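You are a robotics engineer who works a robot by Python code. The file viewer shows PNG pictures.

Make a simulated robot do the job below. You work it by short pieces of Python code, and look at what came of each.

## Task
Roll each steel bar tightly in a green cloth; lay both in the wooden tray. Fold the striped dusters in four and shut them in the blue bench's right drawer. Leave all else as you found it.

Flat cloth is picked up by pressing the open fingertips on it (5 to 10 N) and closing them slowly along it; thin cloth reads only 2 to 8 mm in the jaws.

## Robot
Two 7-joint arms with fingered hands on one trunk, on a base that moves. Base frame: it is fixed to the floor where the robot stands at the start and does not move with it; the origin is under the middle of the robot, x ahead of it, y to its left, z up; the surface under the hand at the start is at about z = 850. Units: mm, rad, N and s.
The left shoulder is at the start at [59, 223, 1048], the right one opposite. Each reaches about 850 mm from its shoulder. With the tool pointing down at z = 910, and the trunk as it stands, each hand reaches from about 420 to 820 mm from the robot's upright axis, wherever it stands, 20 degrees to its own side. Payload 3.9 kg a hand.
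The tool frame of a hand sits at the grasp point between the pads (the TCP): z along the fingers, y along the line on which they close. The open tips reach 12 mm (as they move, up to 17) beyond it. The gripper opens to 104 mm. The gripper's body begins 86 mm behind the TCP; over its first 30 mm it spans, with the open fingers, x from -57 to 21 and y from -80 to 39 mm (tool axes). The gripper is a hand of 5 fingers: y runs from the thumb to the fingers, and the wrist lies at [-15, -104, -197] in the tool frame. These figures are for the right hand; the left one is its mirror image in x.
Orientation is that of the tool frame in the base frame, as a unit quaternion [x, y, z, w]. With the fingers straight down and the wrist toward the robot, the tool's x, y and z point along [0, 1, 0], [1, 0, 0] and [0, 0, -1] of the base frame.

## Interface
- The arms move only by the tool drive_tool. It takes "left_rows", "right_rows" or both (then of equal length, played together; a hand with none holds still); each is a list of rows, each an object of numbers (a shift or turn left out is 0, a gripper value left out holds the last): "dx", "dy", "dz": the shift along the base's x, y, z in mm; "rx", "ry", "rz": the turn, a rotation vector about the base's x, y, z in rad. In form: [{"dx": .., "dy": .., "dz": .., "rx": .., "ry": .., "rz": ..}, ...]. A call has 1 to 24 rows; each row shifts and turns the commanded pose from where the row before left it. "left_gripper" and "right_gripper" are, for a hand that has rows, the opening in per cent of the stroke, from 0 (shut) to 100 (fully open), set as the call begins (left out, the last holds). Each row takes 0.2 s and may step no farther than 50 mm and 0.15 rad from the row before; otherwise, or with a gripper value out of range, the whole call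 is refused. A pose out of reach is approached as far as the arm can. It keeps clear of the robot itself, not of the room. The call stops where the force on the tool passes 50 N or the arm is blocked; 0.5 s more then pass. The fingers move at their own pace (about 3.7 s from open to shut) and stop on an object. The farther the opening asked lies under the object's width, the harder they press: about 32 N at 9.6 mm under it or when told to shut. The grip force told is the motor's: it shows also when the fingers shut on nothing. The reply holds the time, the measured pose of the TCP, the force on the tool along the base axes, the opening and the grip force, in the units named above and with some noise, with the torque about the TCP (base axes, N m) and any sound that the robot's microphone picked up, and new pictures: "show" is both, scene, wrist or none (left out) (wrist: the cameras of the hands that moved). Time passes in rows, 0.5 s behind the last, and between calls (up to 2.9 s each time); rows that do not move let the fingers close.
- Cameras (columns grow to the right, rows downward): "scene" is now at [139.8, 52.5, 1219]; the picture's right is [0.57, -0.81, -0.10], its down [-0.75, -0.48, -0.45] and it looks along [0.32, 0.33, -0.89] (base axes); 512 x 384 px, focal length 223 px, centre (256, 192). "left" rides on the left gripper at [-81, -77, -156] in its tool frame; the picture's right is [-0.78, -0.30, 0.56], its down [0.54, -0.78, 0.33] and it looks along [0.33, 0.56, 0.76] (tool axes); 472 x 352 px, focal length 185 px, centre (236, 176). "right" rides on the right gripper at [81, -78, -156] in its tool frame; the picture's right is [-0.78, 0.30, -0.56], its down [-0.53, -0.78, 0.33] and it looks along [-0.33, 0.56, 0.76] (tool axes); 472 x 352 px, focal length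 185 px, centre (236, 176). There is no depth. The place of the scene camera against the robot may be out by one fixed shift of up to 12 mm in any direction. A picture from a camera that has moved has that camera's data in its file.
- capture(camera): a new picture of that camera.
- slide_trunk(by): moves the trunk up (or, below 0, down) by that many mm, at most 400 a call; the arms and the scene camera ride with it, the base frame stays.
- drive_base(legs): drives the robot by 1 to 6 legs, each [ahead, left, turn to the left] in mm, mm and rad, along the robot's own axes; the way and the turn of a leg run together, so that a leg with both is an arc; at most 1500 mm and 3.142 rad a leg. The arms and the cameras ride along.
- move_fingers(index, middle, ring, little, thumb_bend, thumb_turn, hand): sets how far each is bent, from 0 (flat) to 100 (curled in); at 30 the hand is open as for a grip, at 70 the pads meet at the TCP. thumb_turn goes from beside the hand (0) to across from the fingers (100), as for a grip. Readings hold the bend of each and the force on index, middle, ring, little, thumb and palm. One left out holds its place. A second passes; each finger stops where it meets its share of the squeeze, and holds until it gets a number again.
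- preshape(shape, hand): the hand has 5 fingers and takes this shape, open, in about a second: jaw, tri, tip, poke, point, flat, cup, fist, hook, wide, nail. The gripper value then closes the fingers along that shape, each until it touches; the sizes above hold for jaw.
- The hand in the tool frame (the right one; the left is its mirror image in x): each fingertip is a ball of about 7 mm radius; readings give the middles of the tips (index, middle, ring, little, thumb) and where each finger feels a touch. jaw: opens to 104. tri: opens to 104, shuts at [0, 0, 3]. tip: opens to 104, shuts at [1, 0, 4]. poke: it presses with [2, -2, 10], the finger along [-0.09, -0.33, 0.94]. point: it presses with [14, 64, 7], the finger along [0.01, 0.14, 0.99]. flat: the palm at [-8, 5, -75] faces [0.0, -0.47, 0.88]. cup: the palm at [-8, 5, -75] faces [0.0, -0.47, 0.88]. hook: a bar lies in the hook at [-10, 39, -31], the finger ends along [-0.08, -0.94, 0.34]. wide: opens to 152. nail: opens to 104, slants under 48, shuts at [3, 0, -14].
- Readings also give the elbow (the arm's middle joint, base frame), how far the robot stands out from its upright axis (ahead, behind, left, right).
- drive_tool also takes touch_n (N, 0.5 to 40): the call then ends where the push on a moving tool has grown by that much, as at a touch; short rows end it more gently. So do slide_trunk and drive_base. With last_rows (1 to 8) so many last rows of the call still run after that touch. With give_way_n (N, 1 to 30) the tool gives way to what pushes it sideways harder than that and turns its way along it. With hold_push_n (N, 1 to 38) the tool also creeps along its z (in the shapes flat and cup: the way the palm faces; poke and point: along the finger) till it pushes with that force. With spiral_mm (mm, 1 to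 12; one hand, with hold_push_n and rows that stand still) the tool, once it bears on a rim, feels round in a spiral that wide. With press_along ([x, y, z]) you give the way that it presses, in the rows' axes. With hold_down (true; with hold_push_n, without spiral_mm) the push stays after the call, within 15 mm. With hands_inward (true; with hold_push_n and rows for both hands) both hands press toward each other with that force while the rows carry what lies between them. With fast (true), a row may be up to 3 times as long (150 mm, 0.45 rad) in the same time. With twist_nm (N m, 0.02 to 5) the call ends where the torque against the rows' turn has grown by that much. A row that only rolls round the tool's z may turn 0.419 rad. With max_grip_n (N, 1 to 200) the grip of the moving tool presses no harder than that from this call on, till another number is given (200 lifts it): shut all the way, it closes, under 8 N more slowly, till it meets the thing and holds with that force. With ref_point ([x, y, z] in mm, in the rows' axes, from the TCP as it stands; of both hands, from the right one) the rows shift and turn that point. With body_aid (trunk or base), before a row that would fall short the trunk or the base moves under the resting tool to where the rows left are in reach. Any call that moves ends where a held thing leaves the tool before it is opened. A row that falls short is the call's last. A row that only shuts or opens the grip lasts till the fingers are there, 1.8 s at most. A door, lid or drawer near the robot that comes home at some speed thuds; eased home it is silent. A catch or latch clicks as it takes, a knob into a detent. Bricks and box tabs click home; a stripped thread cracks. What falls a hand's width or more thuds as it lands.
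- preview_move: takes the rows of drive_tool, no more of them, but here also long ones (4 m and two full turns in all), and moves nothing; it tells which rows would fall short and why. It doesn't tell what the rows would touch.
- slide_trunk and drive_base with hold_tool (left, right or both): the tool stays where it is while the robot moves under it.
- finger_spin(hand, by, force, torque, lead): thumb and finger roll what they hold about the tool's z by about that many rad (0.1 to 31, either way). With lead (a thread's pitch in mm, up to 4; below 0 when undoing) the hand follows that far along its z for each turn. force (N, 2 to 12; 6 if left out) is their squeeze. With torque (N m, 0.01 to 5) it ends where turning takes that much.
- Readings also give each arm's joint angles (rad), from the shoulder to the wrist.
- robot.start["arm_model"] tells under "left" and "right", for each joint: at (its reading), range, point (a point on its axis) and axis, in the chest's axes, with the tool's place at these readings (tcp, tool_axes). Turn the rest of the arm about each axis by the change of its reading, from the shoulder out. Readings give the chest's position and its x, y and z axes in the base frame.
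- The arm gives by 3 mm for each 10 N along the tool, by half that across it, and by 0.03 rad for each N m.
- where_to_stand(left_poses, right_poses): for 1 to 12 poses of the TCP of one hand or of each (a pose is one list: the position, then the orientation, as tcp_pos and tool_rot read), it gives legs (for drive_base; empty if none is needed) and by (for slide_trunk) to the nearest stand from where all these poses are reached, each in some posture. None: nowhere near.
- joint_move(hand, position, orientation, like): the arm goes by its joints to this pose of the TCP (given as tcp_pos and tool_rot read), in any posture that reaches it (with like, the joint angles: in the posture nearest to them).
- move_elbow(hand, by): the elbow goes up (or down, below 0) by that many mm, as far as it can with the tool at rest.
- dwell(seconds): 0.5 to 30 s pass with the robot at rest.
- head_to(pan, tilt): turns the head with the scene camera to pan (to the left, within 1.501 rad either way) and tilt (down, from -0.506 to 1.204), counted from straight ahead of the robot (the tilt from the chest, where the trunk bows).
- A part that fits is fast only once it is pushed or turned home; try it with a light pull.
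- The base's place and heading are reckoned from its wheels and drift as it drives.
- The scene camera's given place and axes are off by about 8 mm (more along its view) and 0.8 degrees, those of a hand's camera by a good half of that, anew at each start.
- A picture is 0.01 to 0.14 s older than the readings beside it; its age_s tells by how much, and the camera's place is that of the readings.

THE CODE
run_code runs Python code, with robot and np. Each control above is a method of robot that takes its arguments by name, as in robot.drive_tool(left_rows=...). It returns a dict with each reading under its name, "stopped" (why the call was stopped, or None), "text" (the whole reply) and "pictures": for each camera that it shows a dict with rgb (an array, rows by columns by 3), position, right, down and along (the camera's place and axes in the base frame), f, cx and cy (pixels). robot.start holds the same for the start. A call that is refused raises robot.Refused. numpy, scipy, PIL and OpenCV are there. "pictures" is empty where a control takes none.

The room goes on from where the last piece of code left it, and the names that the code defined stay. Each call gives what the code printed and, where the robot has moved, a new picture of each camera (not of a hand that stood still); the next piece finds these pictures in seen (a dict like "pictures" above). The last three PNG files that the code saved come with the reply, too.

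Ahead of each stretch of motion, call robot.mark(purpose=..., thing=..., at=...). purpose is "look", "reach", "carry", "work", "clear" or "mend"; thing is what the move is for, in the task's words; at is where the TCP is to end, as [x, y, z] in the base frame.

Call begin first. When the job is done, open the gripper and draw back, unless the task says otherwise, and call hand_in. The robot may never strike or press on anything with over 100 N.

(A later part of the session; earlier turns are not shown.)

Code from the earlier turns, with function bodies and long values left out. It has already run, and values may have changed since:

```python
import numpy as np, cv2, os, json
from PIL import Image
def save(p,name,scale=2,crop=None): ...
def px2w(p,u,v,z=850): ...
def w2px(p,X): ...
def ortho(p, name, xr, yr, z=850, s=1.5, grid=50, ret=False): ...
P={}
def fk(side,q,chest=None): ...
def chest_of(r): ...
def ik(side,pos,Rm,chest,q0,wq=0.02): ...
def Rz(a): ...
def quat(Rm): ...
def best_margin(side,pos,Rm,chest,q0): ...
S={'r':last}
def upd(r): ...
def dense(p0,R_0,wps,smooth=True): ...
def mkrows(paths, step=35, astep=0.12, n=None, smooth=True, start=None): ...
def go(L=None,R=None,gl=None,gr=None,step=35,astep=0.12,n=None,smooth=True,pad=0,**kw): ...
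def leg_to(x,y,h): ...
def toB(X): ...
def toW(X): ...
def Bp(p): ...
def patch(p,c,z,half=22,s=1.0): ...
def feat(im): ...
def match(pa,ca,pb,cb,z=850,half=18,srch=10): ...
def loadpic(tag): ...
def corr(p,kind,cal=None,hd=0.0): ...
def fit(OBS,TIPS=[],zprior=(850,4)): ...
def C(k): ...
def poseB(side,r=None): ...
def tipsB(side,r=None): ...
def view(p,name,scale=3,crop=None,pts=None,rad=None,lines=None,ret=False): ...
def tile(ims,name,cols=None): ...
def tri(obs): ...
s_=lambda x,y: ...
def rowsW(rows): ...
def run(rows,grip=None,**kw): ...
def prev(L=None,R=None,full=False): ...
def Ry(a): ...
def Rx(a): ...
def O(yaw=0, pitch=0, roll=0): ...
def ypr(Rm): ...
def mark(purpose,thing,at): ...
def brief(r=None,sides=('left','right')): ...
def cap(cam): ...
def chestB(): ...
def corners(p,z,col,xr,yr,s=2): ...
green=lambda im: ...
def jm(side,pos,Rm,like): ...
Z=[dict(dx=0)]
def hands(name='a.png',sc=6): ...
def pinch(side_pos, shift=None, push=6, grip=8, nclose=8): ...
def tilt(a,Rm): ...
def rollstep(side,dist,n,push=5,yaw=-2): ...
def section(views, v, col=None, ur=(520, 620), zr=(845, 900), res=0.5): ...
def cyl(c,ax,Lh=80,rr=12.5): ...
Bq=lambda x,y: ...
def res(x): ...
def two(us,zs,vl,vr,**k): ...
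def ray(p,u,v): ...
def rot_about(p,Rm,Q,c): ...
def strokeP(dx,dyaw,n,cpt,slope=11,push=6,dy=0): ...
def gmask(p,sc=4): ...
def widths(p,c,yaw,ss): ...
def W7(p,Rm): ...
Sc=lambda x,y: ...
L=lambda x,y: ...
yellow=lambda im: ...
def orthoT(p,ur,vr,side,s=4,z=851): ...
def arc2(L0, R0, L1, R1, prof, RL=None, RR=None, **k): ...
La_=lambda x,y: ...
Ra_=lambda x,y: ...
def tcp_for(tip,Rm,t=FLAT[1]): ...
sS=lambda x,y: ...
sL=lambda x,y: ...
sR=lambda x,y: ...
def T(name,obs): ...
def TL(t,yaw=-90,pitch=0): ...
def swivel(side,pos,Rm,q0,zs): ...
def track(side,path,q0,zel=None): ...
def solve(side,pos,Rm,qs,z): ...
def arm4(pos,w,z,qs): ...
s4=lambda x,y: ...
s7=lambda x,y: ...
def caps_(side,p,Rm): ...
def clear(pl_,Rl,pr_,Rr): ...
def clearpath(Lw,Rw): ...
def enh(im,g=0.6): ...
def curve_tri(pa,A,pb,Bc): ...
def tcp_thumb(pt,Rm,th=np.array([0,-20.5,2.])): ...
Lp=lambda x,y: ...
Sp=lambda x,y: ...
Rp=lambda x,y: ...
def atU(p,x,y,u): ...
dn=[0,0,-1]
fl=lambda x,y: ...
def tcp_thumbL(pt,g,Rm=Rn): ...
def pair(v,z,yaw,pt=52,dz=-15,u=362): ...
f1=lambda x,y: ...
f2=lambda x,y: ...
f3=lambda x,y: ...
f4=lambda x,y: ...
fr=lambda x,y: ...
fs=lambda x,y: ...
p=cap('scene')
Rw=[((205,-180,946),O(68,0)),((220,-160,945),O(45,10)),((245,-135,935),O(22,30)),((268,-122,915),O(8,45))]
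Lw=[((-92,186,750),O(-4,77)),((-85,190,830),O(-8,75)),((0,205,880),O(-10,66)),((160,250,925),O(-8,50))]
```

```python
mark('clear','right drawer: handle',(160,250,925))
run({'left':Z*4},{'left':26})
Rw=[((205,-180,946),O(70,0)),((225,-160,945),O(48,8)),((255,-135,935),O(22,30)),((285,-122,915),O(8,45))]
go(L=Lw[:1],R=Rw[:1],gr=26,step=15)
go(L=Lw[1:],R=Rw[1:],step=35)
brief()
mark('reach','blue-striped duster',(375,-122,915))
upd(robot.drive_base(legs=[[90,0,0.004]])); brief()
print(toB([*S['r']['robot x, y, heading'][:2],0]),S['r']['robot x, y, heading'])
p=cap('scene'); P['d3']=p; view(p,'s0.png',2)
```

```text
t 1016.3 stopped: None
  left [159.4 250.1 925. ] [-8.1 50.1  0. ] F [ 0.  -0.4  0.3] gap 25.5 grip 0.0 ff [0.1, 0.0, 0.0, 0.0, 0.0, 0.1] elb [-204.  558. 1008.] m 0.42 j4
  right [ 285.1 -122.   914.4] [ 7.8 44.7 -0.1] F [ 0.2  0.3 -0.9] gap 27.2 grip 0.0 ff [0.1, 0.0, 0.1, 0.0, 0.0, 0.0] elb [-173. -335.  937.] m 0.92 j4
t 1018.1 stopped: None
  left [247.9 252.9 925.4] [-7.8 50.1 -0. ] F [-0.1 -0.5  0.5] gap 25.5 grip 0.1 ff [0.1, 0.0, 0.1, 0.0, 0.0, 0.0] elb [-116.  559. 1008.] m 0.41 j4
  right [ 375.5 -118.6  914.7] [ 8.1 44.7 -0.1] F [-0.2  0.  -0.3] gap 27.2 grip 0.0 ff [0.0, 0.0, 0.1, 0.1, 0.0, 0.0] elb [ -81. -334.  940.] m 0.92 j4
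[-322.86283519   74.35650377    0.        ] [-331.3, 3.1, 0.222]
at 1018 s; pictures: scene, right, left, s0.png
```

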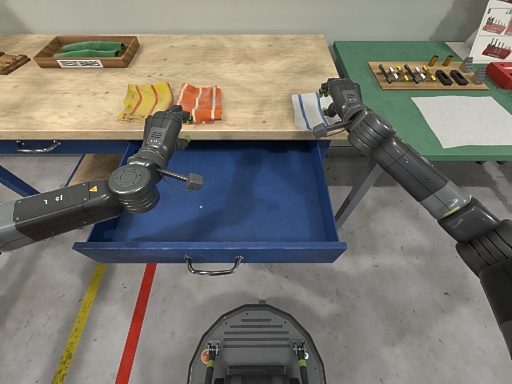

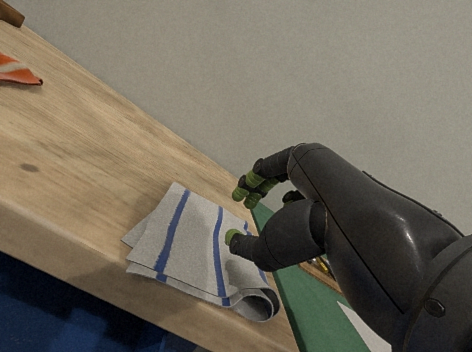

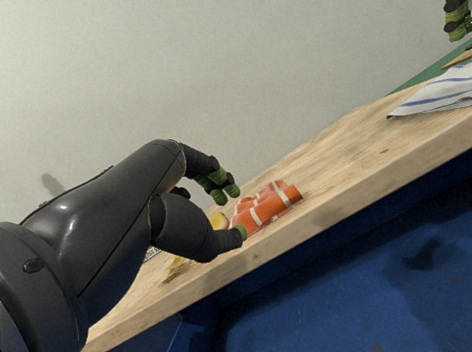

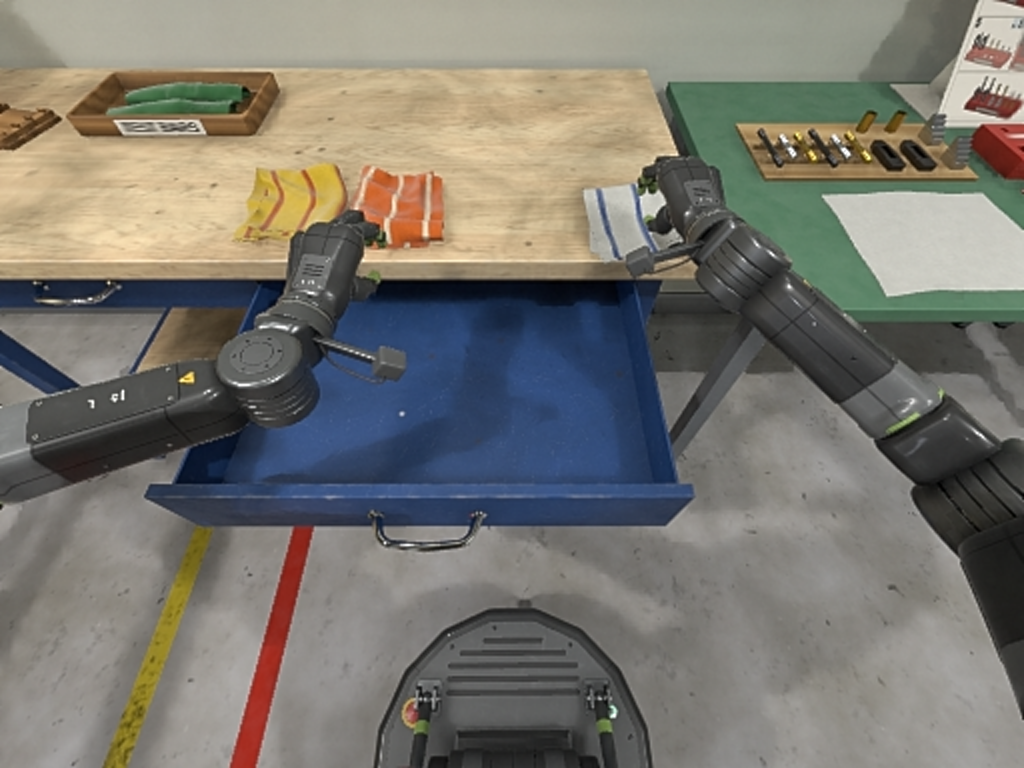

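```python
pr=cap('right'); P['d3r']=pr; pl=cap('left'); P['d3l']=pl
Image.fromarray(enh(view(pr,'',6,crop=(110,170,290,330),ret=True),0.7)).save('a.png')
ortho(pr,'o0.png',(290,540),(-240,20),z=854,s=3.5,grid=25)
ortho(P['d3'],'o1.png',(-100,400),(-200,560),z=700,s=1.3,grid=50)
```

```text
at 1018 s; pictures: a.png, o0.png, o1.png
```

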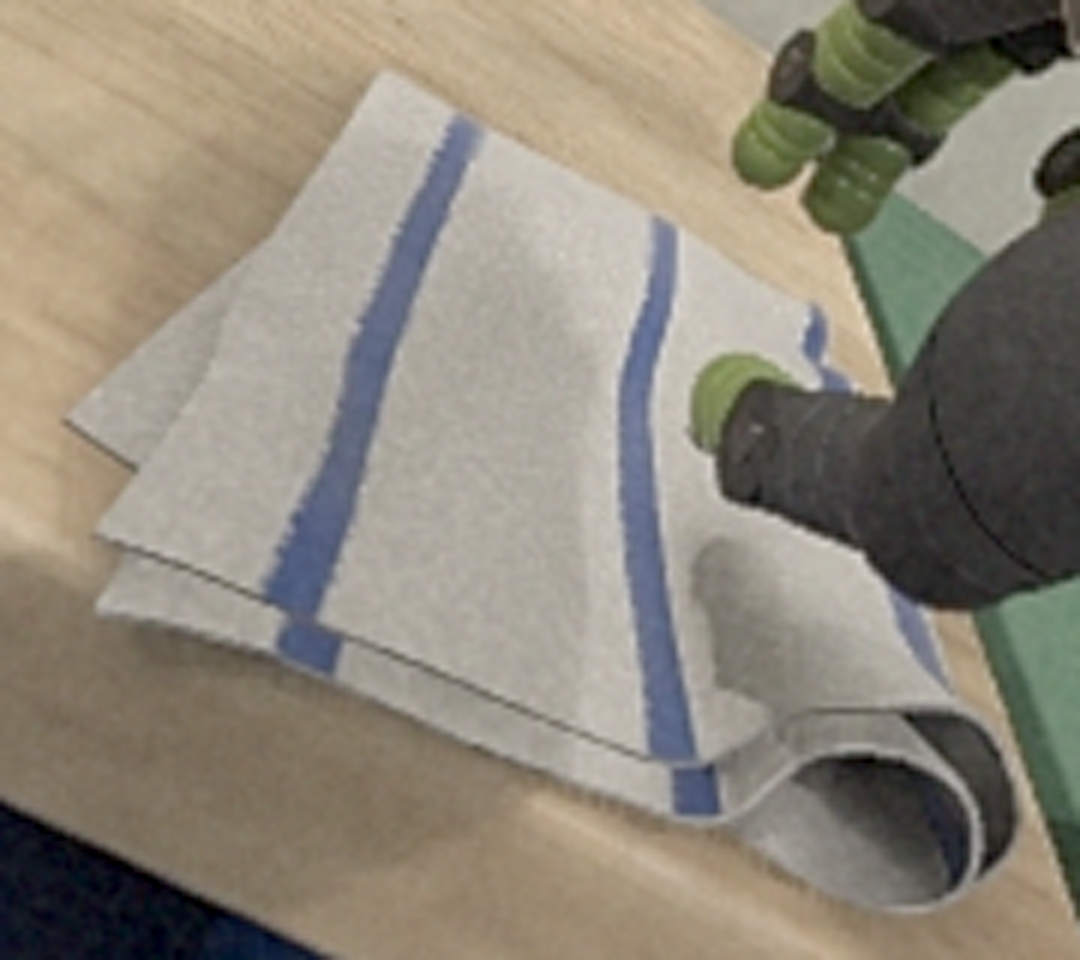

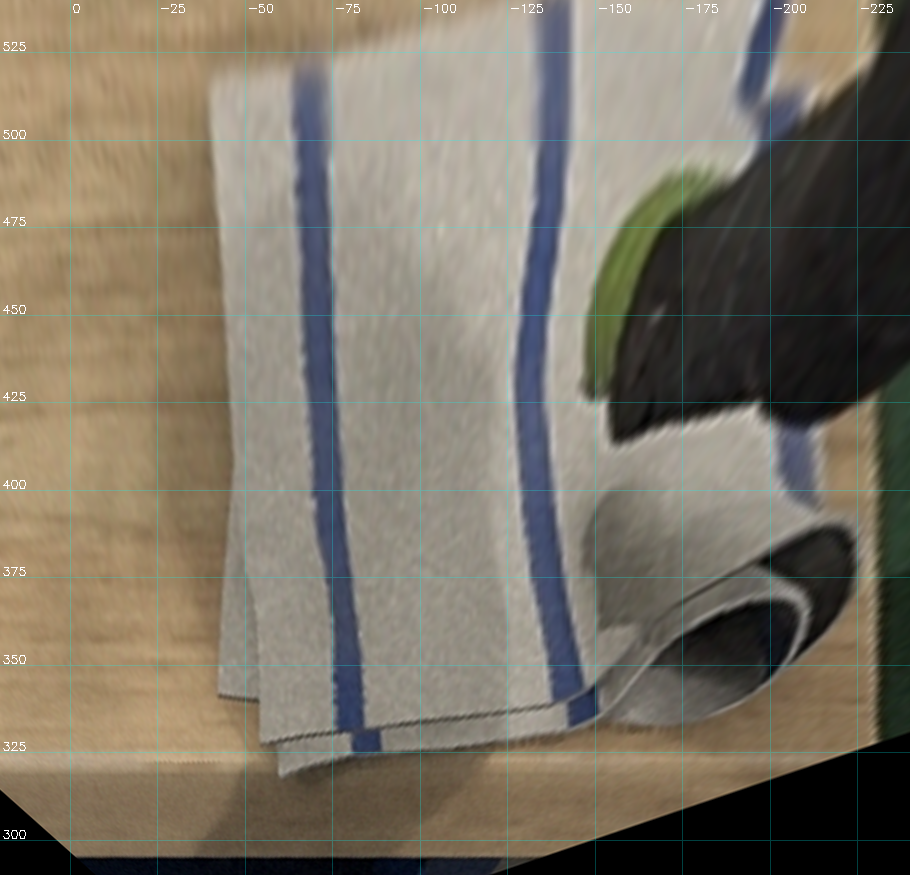

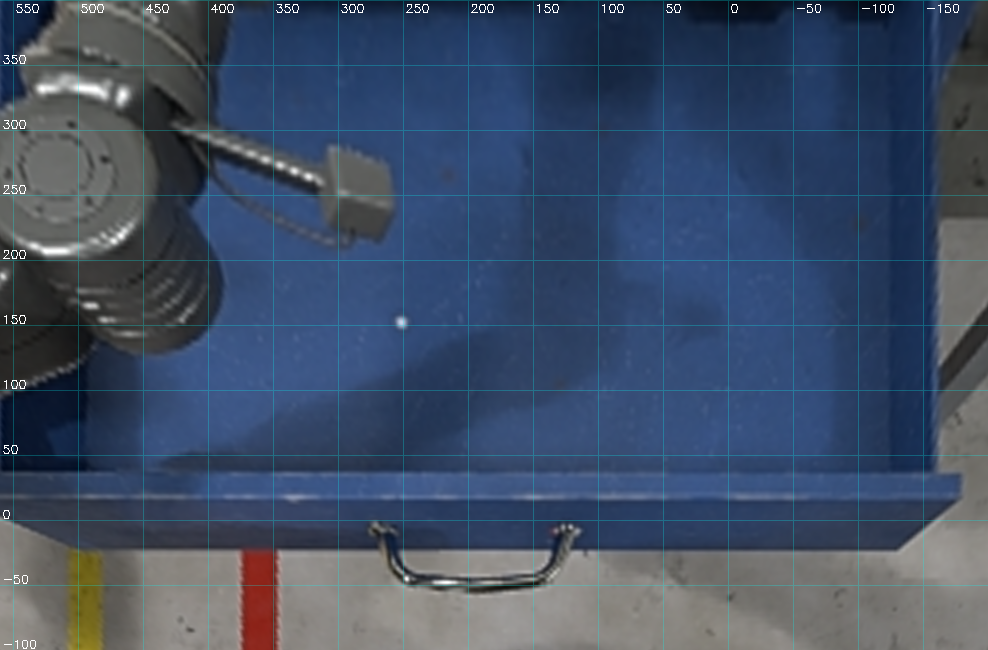

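```python
R45=O(8,45)
mark('reach','blue-striped duster',tcp_thumb((388,-122,862),R45))
go(R=[(tcp_thumb((388,-122,868),R45),R45)],step=10)
run({'right':[dict(dz=-2.5)]*2+Z*3},hold_push_n=4,press_along=dn); brief(sides=['right'])
mark('work','blue-striped duster: slide it to the bench edge',tcp_thumb((350,-120,862),R45))
run({'right':[dict(dx=-38/5,dy=0.4)]*5},hold_push_n=4,press_along=dn); brief(sides=['right'])
R55=O(8,55)
def thR(pt,g,Rm=R55): return np.array(pt,float)-Rm@np.array([0,-(g/2+7.5),2.5])
mark('reach','blue-striped duster: near edge',thR((268,-122,830),40))
go(R=[(thR((346,-120,876),28,R45),R45),(thR((300,-122,876),34),O(8,50)),(thR((270,-122,862),40),R55),(thR((266,-122,835),40),R55)],gr=40,step=22)
brief(sides=['right'])
pr=cap('right'); pl=cap('left'); ps=cap('scene')
Image.fromarray(enh(view(pr,'',6,crop=(120,130,300,290),ret=True),0.7)).save('a.png')
view(ps,'s0.png',8,crop=(280,90,380,160))
```

```text
t 1021.2 stopped: None
  right [ 400.3 -119.5  875. ] [ 8.2 45.2 -0.1] F [-1.1 -0.2  4.7] gap 24.8 grip 0.0 ff [0.0, 0.0, 0.0, 0.1, 0.0, 0.1] elb [ -75. -309.  922.] m 0.97 j2
t 1022.6 stopped: None
  right [ 363.5 -117.1  876.5] [ 8.3 45.4 -0.1] F [2.2 0.1 5.5] gap 27.9 grip 0.1 ff [0.0, 0.1, 0.0, 0.1, 0.0, 0.0] elb [-100. -325.  911.] m 0.93 j4
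t 1025.0 stopped: None
  right [ 279.3 -120.7  855.6] [ 7.9 54.5 -0. ] F [ 0.1  0.1 -0.9] gap 42.5 grip 0.2 ff [0.1, 0.0, 0.0, 0.1, 0.0, 0.1] elb [-196. -322.  853.] m 0.68 j4
at 1025 s; pictures: scene, right, a.png, s0.png
```

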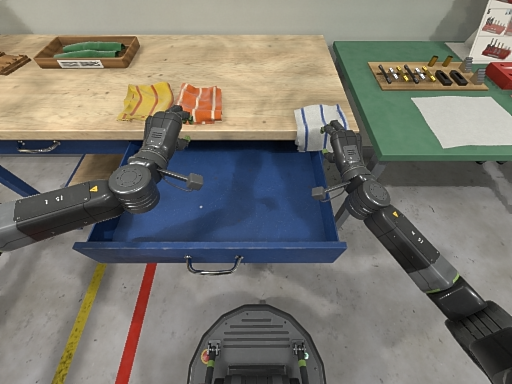

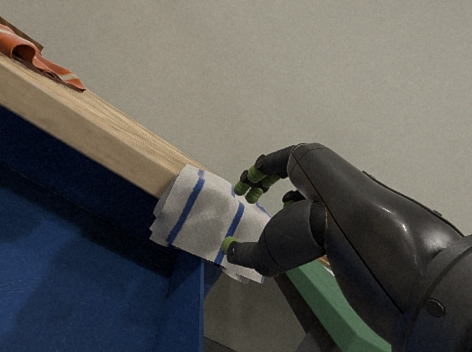

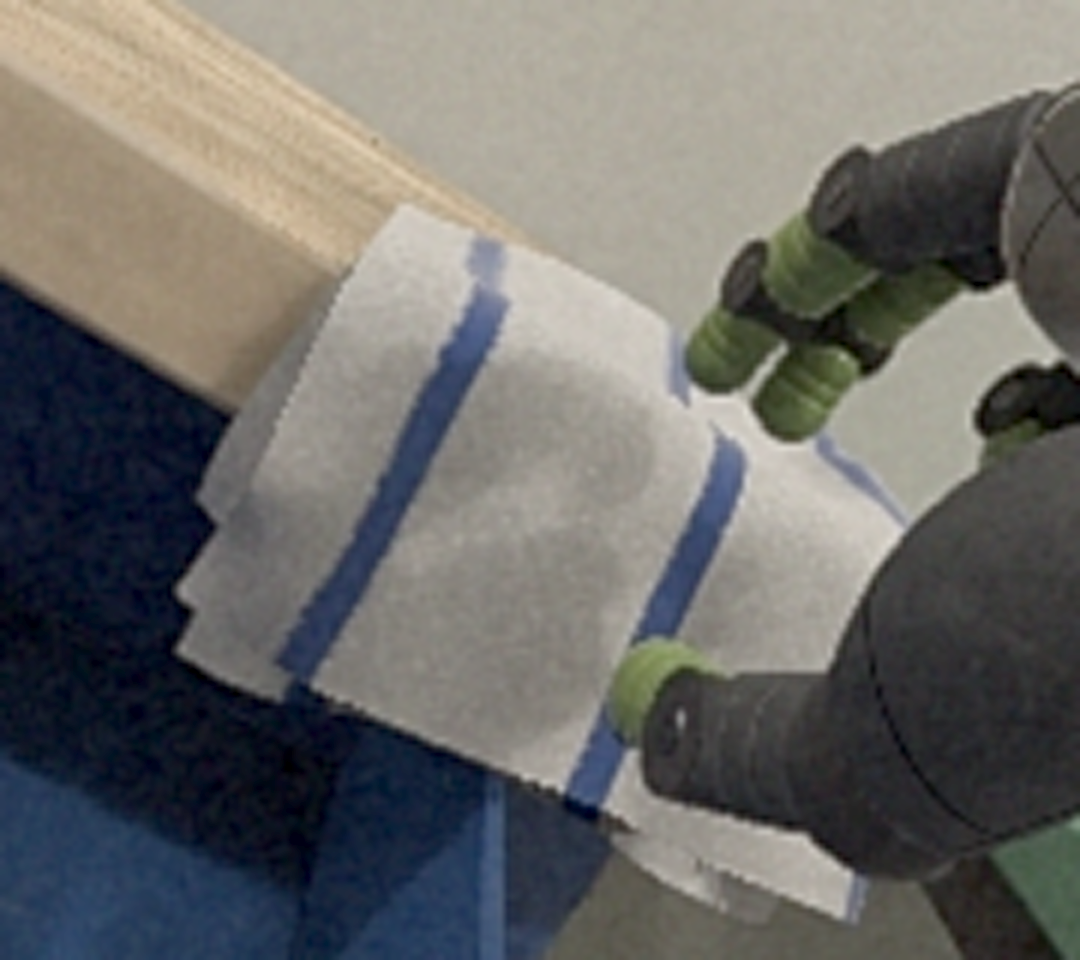

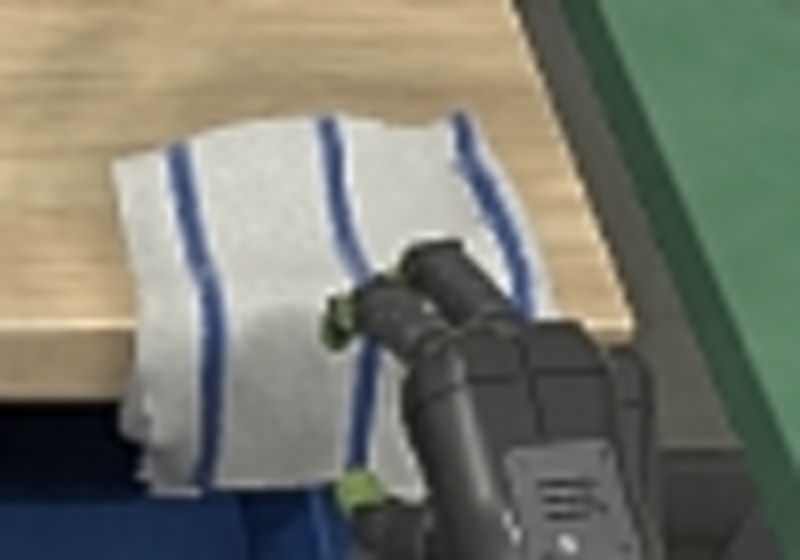

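```python
fr=lambda x,y:(pr,(120+x/6,130+y/6)); fs=lambda x,y:(ps,(280+x/8,90+y/8))
T('stripe1 end',[fr(295,675),fs(203,485)])
T('stripe2 end',[fr(583,805),fs(356,480)])
T('corner top',[fr(178,595),fs(137,478)]); T('corner low',[fr(198,497),fs(122,435)]);T('corner 2',[fr(175,653),fs(150,493)])
T('far1',[fr(487,238),fs(178,143)]); T('far corner',[fr(403,205),fs(113,160)])
print(px2w(ps,280+328/8,90+117/8,870),px2w(ps,280+460/8,90+112/8,865))
Image.fromarray(enh(view(pl,'',6,crop=(360,20,472,160),ret=True),0.7)).save('a.png')
```

```text
stripe1 end [316.8 -82.8 780.1] [[0.6, 0.1], [-0.2, 0.1]]
stripe2 end [ 313.5 -144.1  786.5] [[-0.3, -0.2], [0.1, 0.0]]
corner top [319.1 -55.9 781.7] [[0.6, -0.0], [-0.2, 0.1]]
corner low [328.8 -48.4 796.1] [[0.8, 0.0], [-0.2, 0.1]]
corner 2 [319.8 -62.2 771.8] [[1.3, -0.1], [-0.4, 0.2]]
far1 [422.4 -69.3 864.9] [[0.9, 0.2], [-0.5, 0.1]]
far corner [418.9 -44.4 859.6] [[0.5, 0.1], [-0.2, 0.1]]
[ 432.71097431 -131.57443811  870.        ] [ 443.1803346  -188.41069042  865.        ]
at 1025 s; pictures: a.png
```

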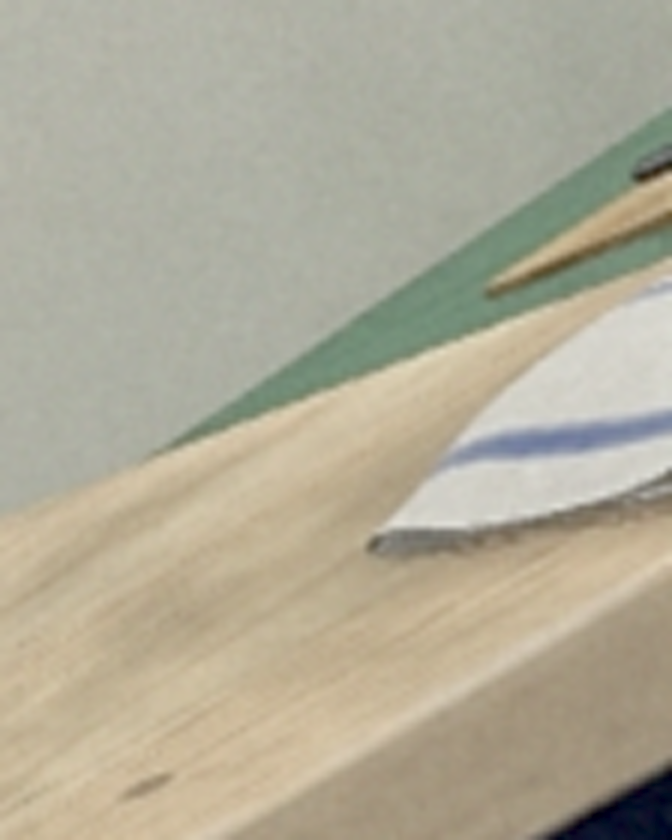

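```python
R28=O(8,28)
Rw=[(thR((266,-121,880),36),O(8,50)),(thR((310,-118,915),30,O(8,38)),O(8,38)),(thR((385,-115,900),26,R28),R28),(thR((392,-115,872),26,R28),R28)]
prev(R=Rw+[(thR((434,-115,862),26,R28),R28)])
mark('mend','blue-striped duster: slide it back onto the bench',thR((432,-115,862),26,R28))
go(R=Rw,gr=26,step=25)
run({'right':[dict(dz=-3)]*3+Z*3},hold_push_n=4,press_along=dn); brief(sides=['right'])
run({'right':[dict(dx=8)]*5},hold_push_n=4,press_along=dn); brief(sides=['right'])
pr=cap('right'); ps=cap('scene')
Image.fromarray(enh(view(pr,'',5,crop=(90,150,300,350),ret=True),0.7)).save('a.png')
view(ps,'s0.png',8,crop=(280,90,380,160))
```

```text
PREV: every row is in reach
t 1029.4 stopped: None
  right [ 409.1 -111.4  872.7] [ 8.1 28.4  0. ] F [-0.5  0.2  5.3] gap 26.5 grip 0.0 ff [0.1, 0.1, 0.0, 0.0, 0.0, 0.0] elb [ -37. -298.  963.] m 0.93 j2
t 1031.0 stopped: None
  right [ 449.1 -112.1  874.8] [ 8.1 28.3 -0.1] F [-1.4  0.1  3.8] gap 26.9 grip 0.0 ff [0.0, 0.0, 0.0, 0.0, 0.0, 0.0] elb [ -12. -270.  980.] m 0.84 j2
at 1031 s; pictures: scene, right, a.png, s0.png
```

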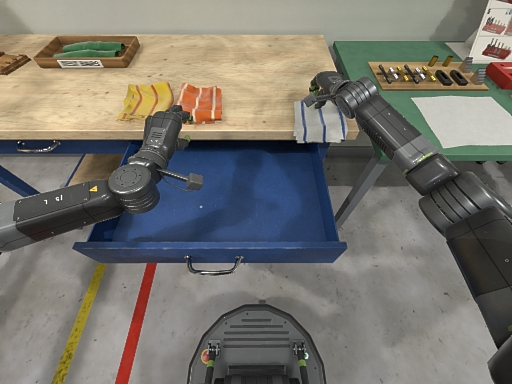

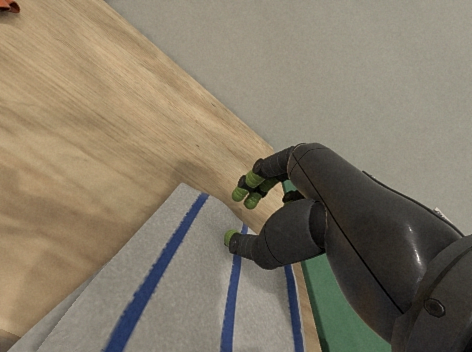

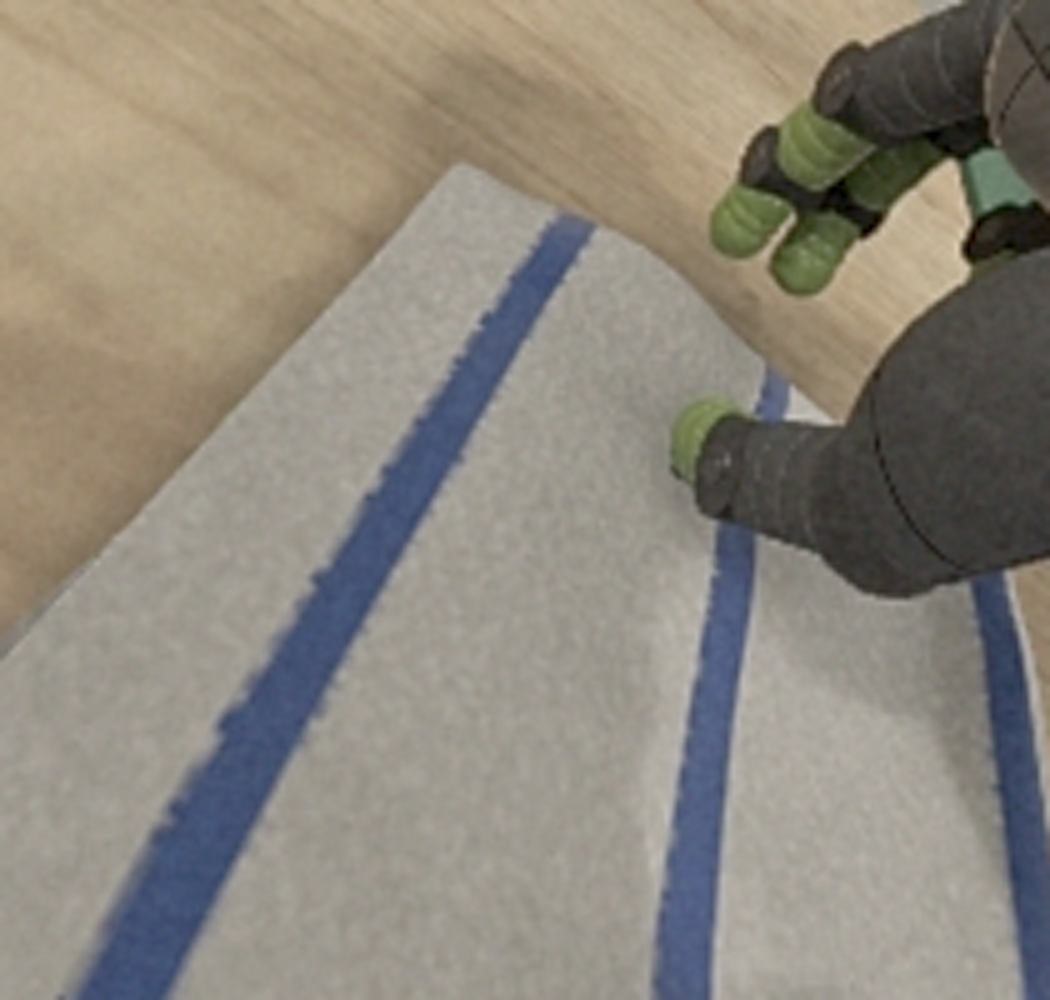

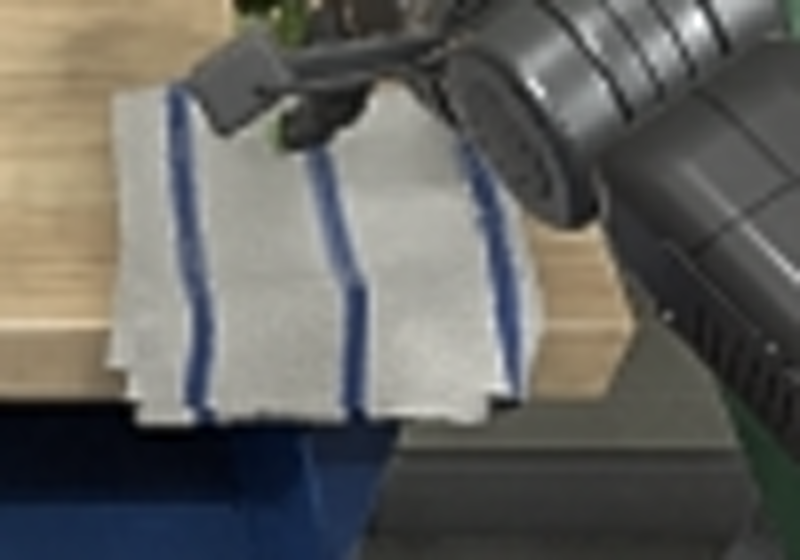

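```python
run({'right':[dict(dx=4)]*2},hold_push_n=4,press_along=dn); brief(sides=['right'])
mark('reach','blue-striped duster: near edge',thR((262,-122,832),46))
Rw=[(thR((438,-115,885),28,R28),R28),(thR((400,-116,918),34,O(8,32)),O(8,32)),(thR((300,-119,915),42,O(8,45)),O(8,45)),(thR((258,-121,875),46),R55),(thR((256,-122,835),46),R55)]
prev(R=Rw)
go(R=Rw,gr=46,step=30)
brief(sides=['right'])
pr=cap('right'); ps=cap('scene'); pl=cap('left')
Image.fromarray(enh(view(pr,'',6,crop=(120,130,300,290),ret=True),0.7)).save('a.png')
view(ps,'s0.png',8,crop=(280,90,380,160))
```

```text
t 1032.2 stopped: None
  right [ 457.  -112.2  874. ] [ 8.1 28.3 -0.1] F [-1.2  0.1  3. ] gap 26.9 grip 0.0 ff [0.0, 0.0, 0.0, 0.0, 0.0, 0.0] elb [  -8. -263.  984.] m 0.82 j2
PREV: every row is in reach
t 1034.7 stopped: None
  right [ 271.1 -119.8  858.8] [ 7.6 54.7  0.7] F [ 0.3 -0.1 -0.6] gap 47.3 grip 0.1 ff [0.0, 0.1, 0.1, 0.0, 0.0, 0.0] elb [-205. -319.  847.] m 0.65 j4
at 1035 s; pictures: scene, right, a.png, s0.png
```

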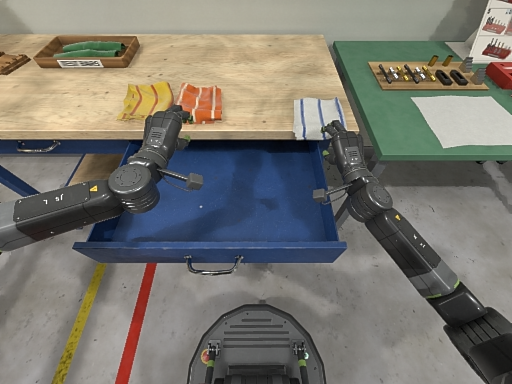

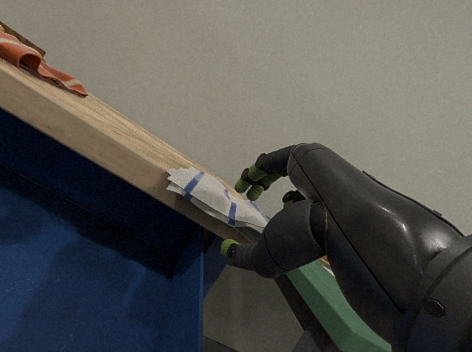

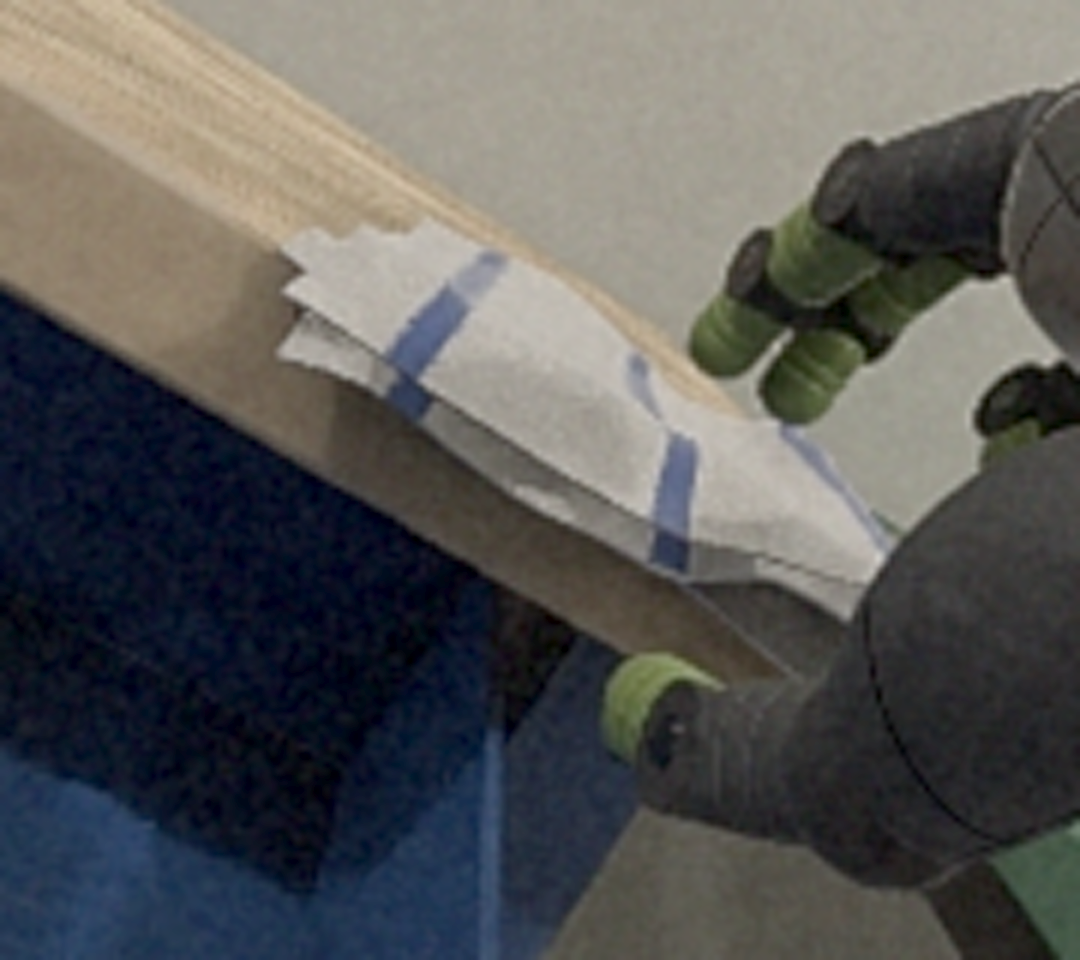

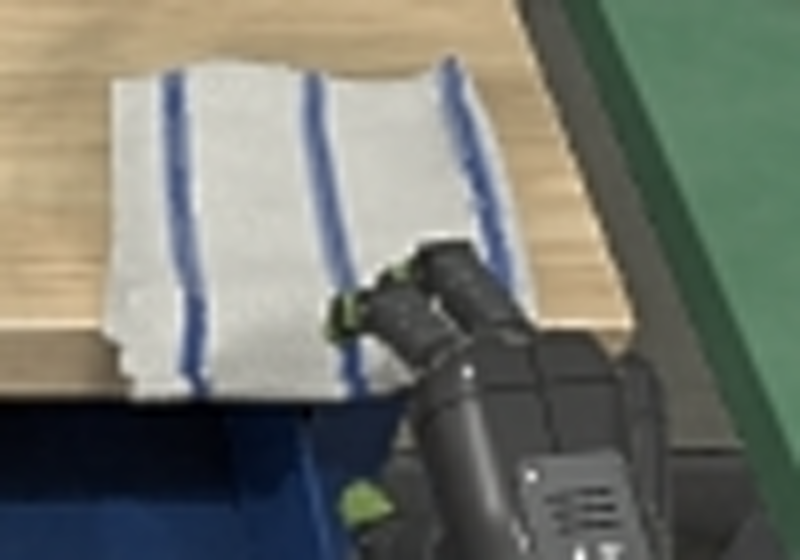

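```python
T('top s2',[fr(668,528),fs(353,378)]); T('2nd s2',[fr(670,570),fs(358,395)]); T('2nd s1',[fr(408,412),fs(203,396)]); T('low corner',[fr(280,247),fs(104,334)])
Image.fromarray(enh(view(pl,'',8,crop=(380,40,472,140),ret=True),0.7)).save('a.png')
```

```text
top s2 [ 307.4 -126.2  845.7] [[-0.0, -0.0], [0.0, 0.0]]
2nd s2 [ 305.2 -130.   839.2] [[-0.5, -0.3], [0.2, 0.0]]
2nd s1 [304.6 -70.5 839.2] [[0.3, 0.1], [-0.1, 0.0]]
low corner [325.9 -32.9 849.9] [[1.2, 0.1], [-0.4, 0.2]]
at 1035 s; pictures: a.png
```

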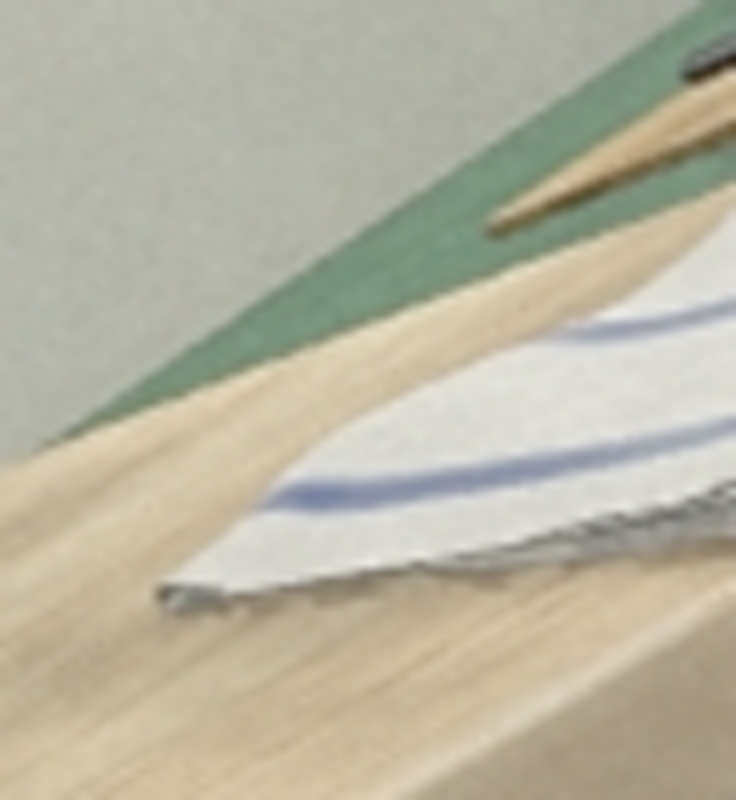

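```python
Rw=[(thR((280,-124,826),46),R55),(thR((315,-126,825),44),R55),(thR((317,-126,845),38),R55),(thR((319,-126,857),34),R55),(thR((329,-126,861),30),R55)]
prev(R=Rw)
go(R=Rw[:2],gr=40,step=16)
go(R=Rw[2:],gr=30,step=9)
brief(sides=['right']); print(tipsB('right').round(0))
pr=cap('right'); ps=cap('scene')
Image.fromarray(enh(view(pr,'',7,crop=(130,150,290,280),ret=True),0.6)).save('a.png')
view(ps,'s0.png',8,crop=(280,90,380,160))
```

```text
PREV: every row is in reach
t 1037.9 stopped: None
  right [ 339.7 -124.6  881.1] [ 7.3 55.1  0.4] F [ 0.   0.2 -0.7] gap 29.2 grip 0.0 ff [0.0, 0.0, 0.0, 0.1, 0.0, 0.1] elb [-145. -309.  866.] m 0.86 j4
[[ 354. -113.  897.]
 [ 357. -131.  898.]
 [ 294. -155.  907.]
 [ 289. -168.  910.]
 [ 329. -126.  861.]]
at 1038 s; pictures: scene, right, a.png, s0.png
```

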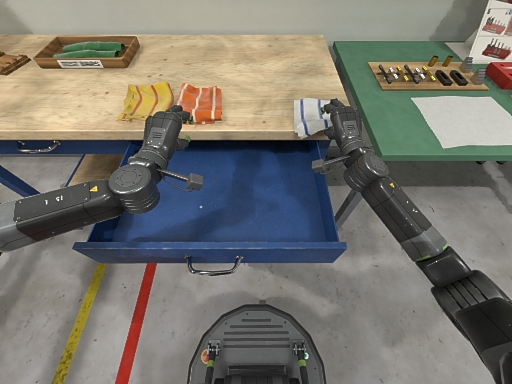

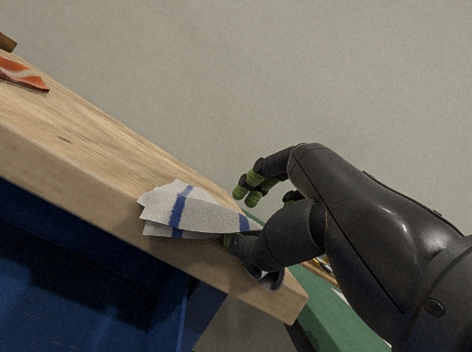

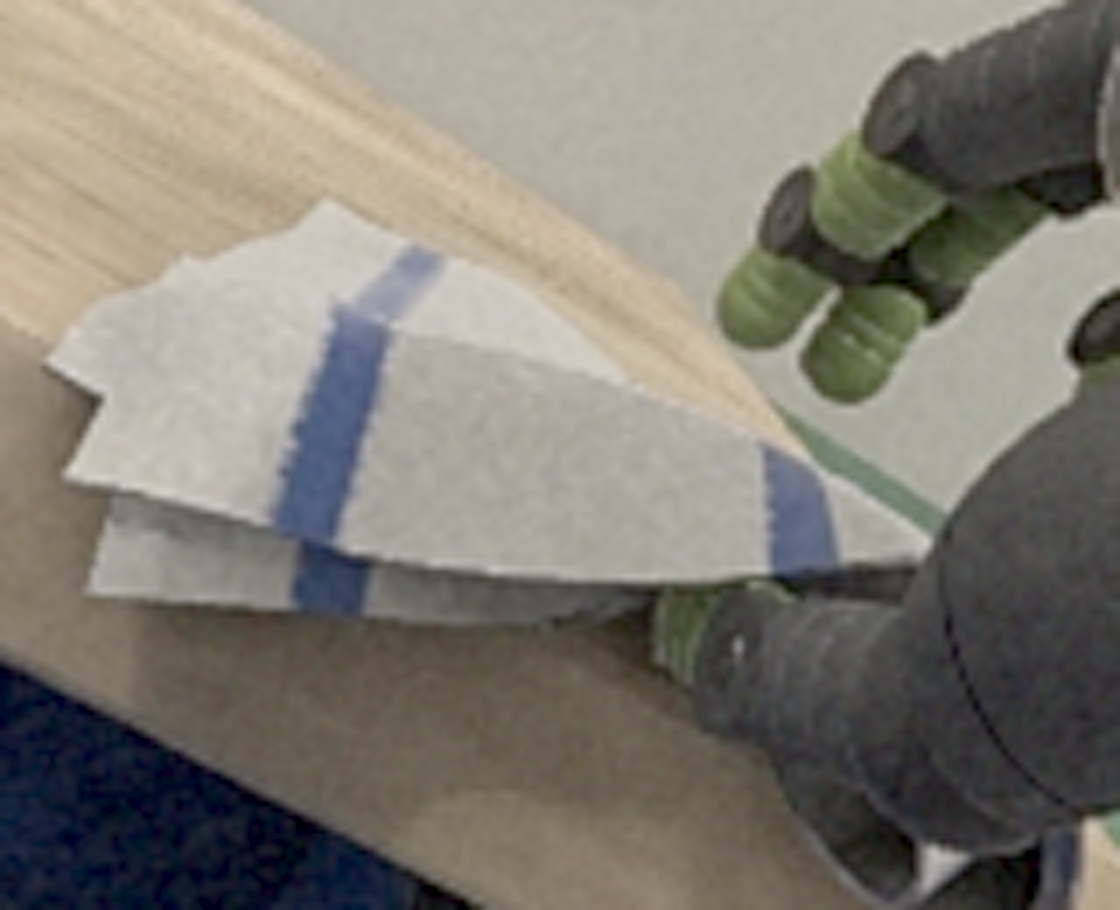

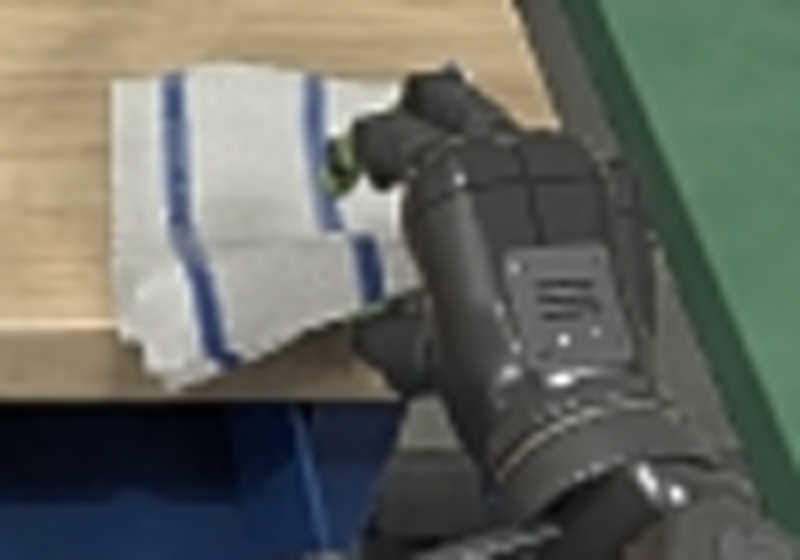

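```python
go(R=[(thR((322,-126,859),20),R55),(thR((322,-126,859),2),R55)],gr=0,n=6,pad=2,max_grip_n=12)
brief(sides=['right']); print(tipsB('right').round(0), S['r']['right_fingertips'])
pr=cap('right'); ps=cap('scene')
Image.fromarray(enh(view(pr,'',7,crop=(130,150,290,280),ret=True),0.6)).save('a.png')
view(ps,'s0.png',8,crop=(280,90,380,160))
```

```text
t 1040.1 stopped: None
  right [ 324.5 -125.7  867.4] [ 8.6 55.1 -0.5] F [0.  0.2 0.4] gap 0.0 grip 12.6 ff [0.1, 0.1, 0.0, 0.1, 0.0, 0.0] elb [-161. -309.  858.] m 0.83 j4
[[ 330. -113.  869.]
 [ 333. -132.  870.]
 [ 276. -158.  895.]
 [ 273. -170.  898.]
 [ 323. -125.  856.]] [[11.4, 4.9, 4.9], [-7.4, 6.0, 4.6], [-25.2, -7.4, -58.9], [-36.5, -8.0, -64.3], [0.8, -10.1, 4.9]]
at 1040 s; pictures: scene, right, a.png, s0.png
```

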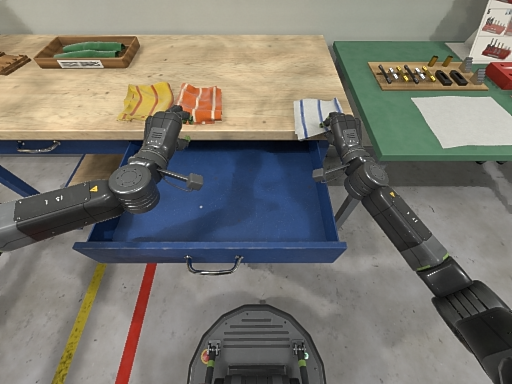

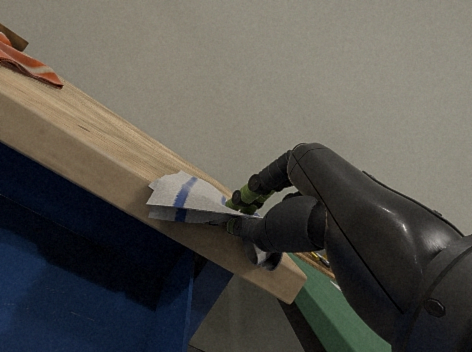

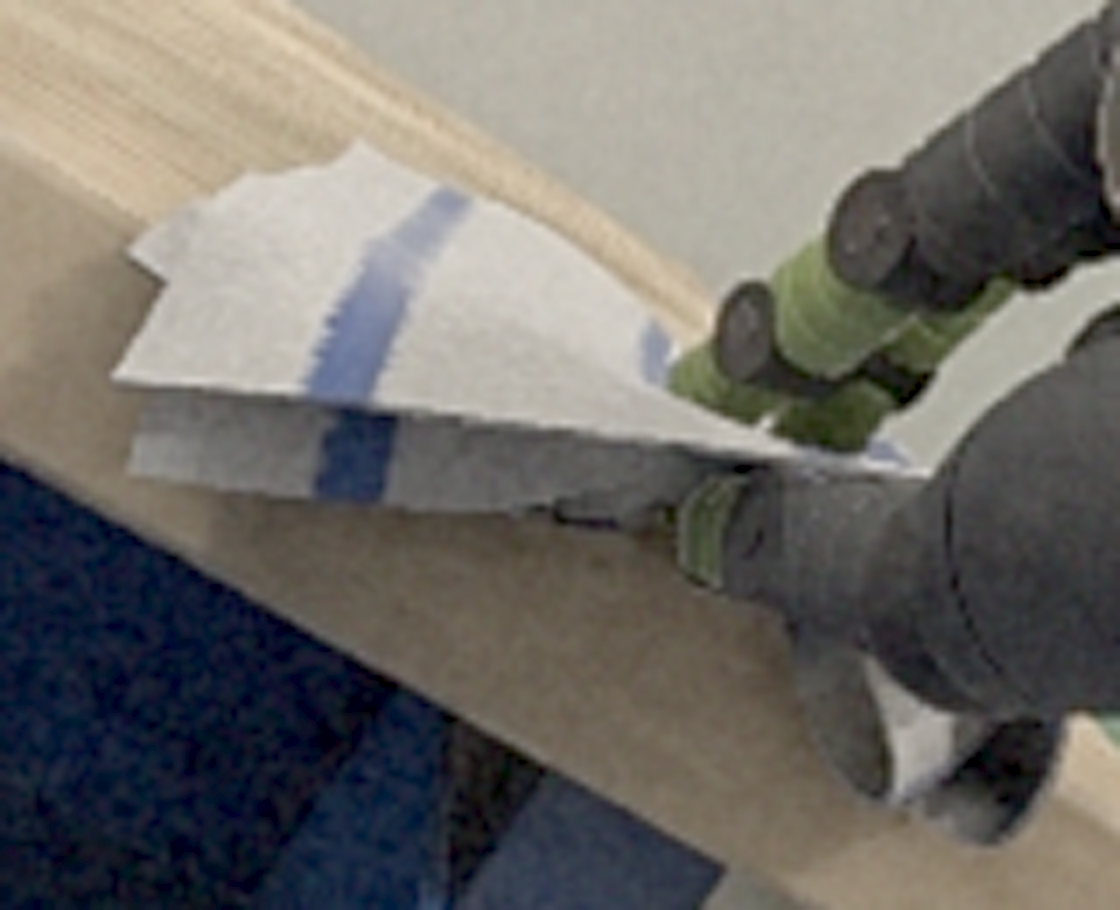

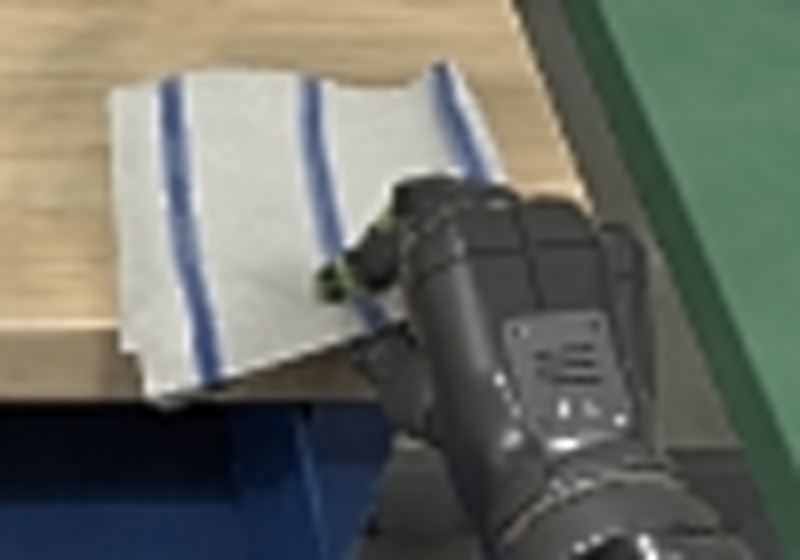

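```python
mark('carry','blue-striped duster',(335,-115,935))
go(R=[((328,-124,895),O(8,52)),((338,-115,935),O(8,44))],step=14)
brief(sides=['right'])
pr=cap('right'); ps=cap('scene'); pl=cap('left')
Image.fromarray(enh(view(pr,'',5,crop=(110,160,310,340),ret=True),0.6)).save('a.png')
Image.fromarray(enh(view(pl,'',7,crop=(360,0,472,140),ret=True),0.7)).save('b.png')
```

```text
t 1041.8 stopped: None
  right [ 338.6 -115.3  934.6] [ 7.5 43.7  0.4] F [ 0.2  0.1 -1.1] gap 0.0 grip 11.6 ff [0.0, 0.0, 0.1, 0.1, 0.1, 0.0] elb [ -96. -349.  939.] m 0.74 j4
at 1042 s; pictures: scene, right, a.png, b.png
```

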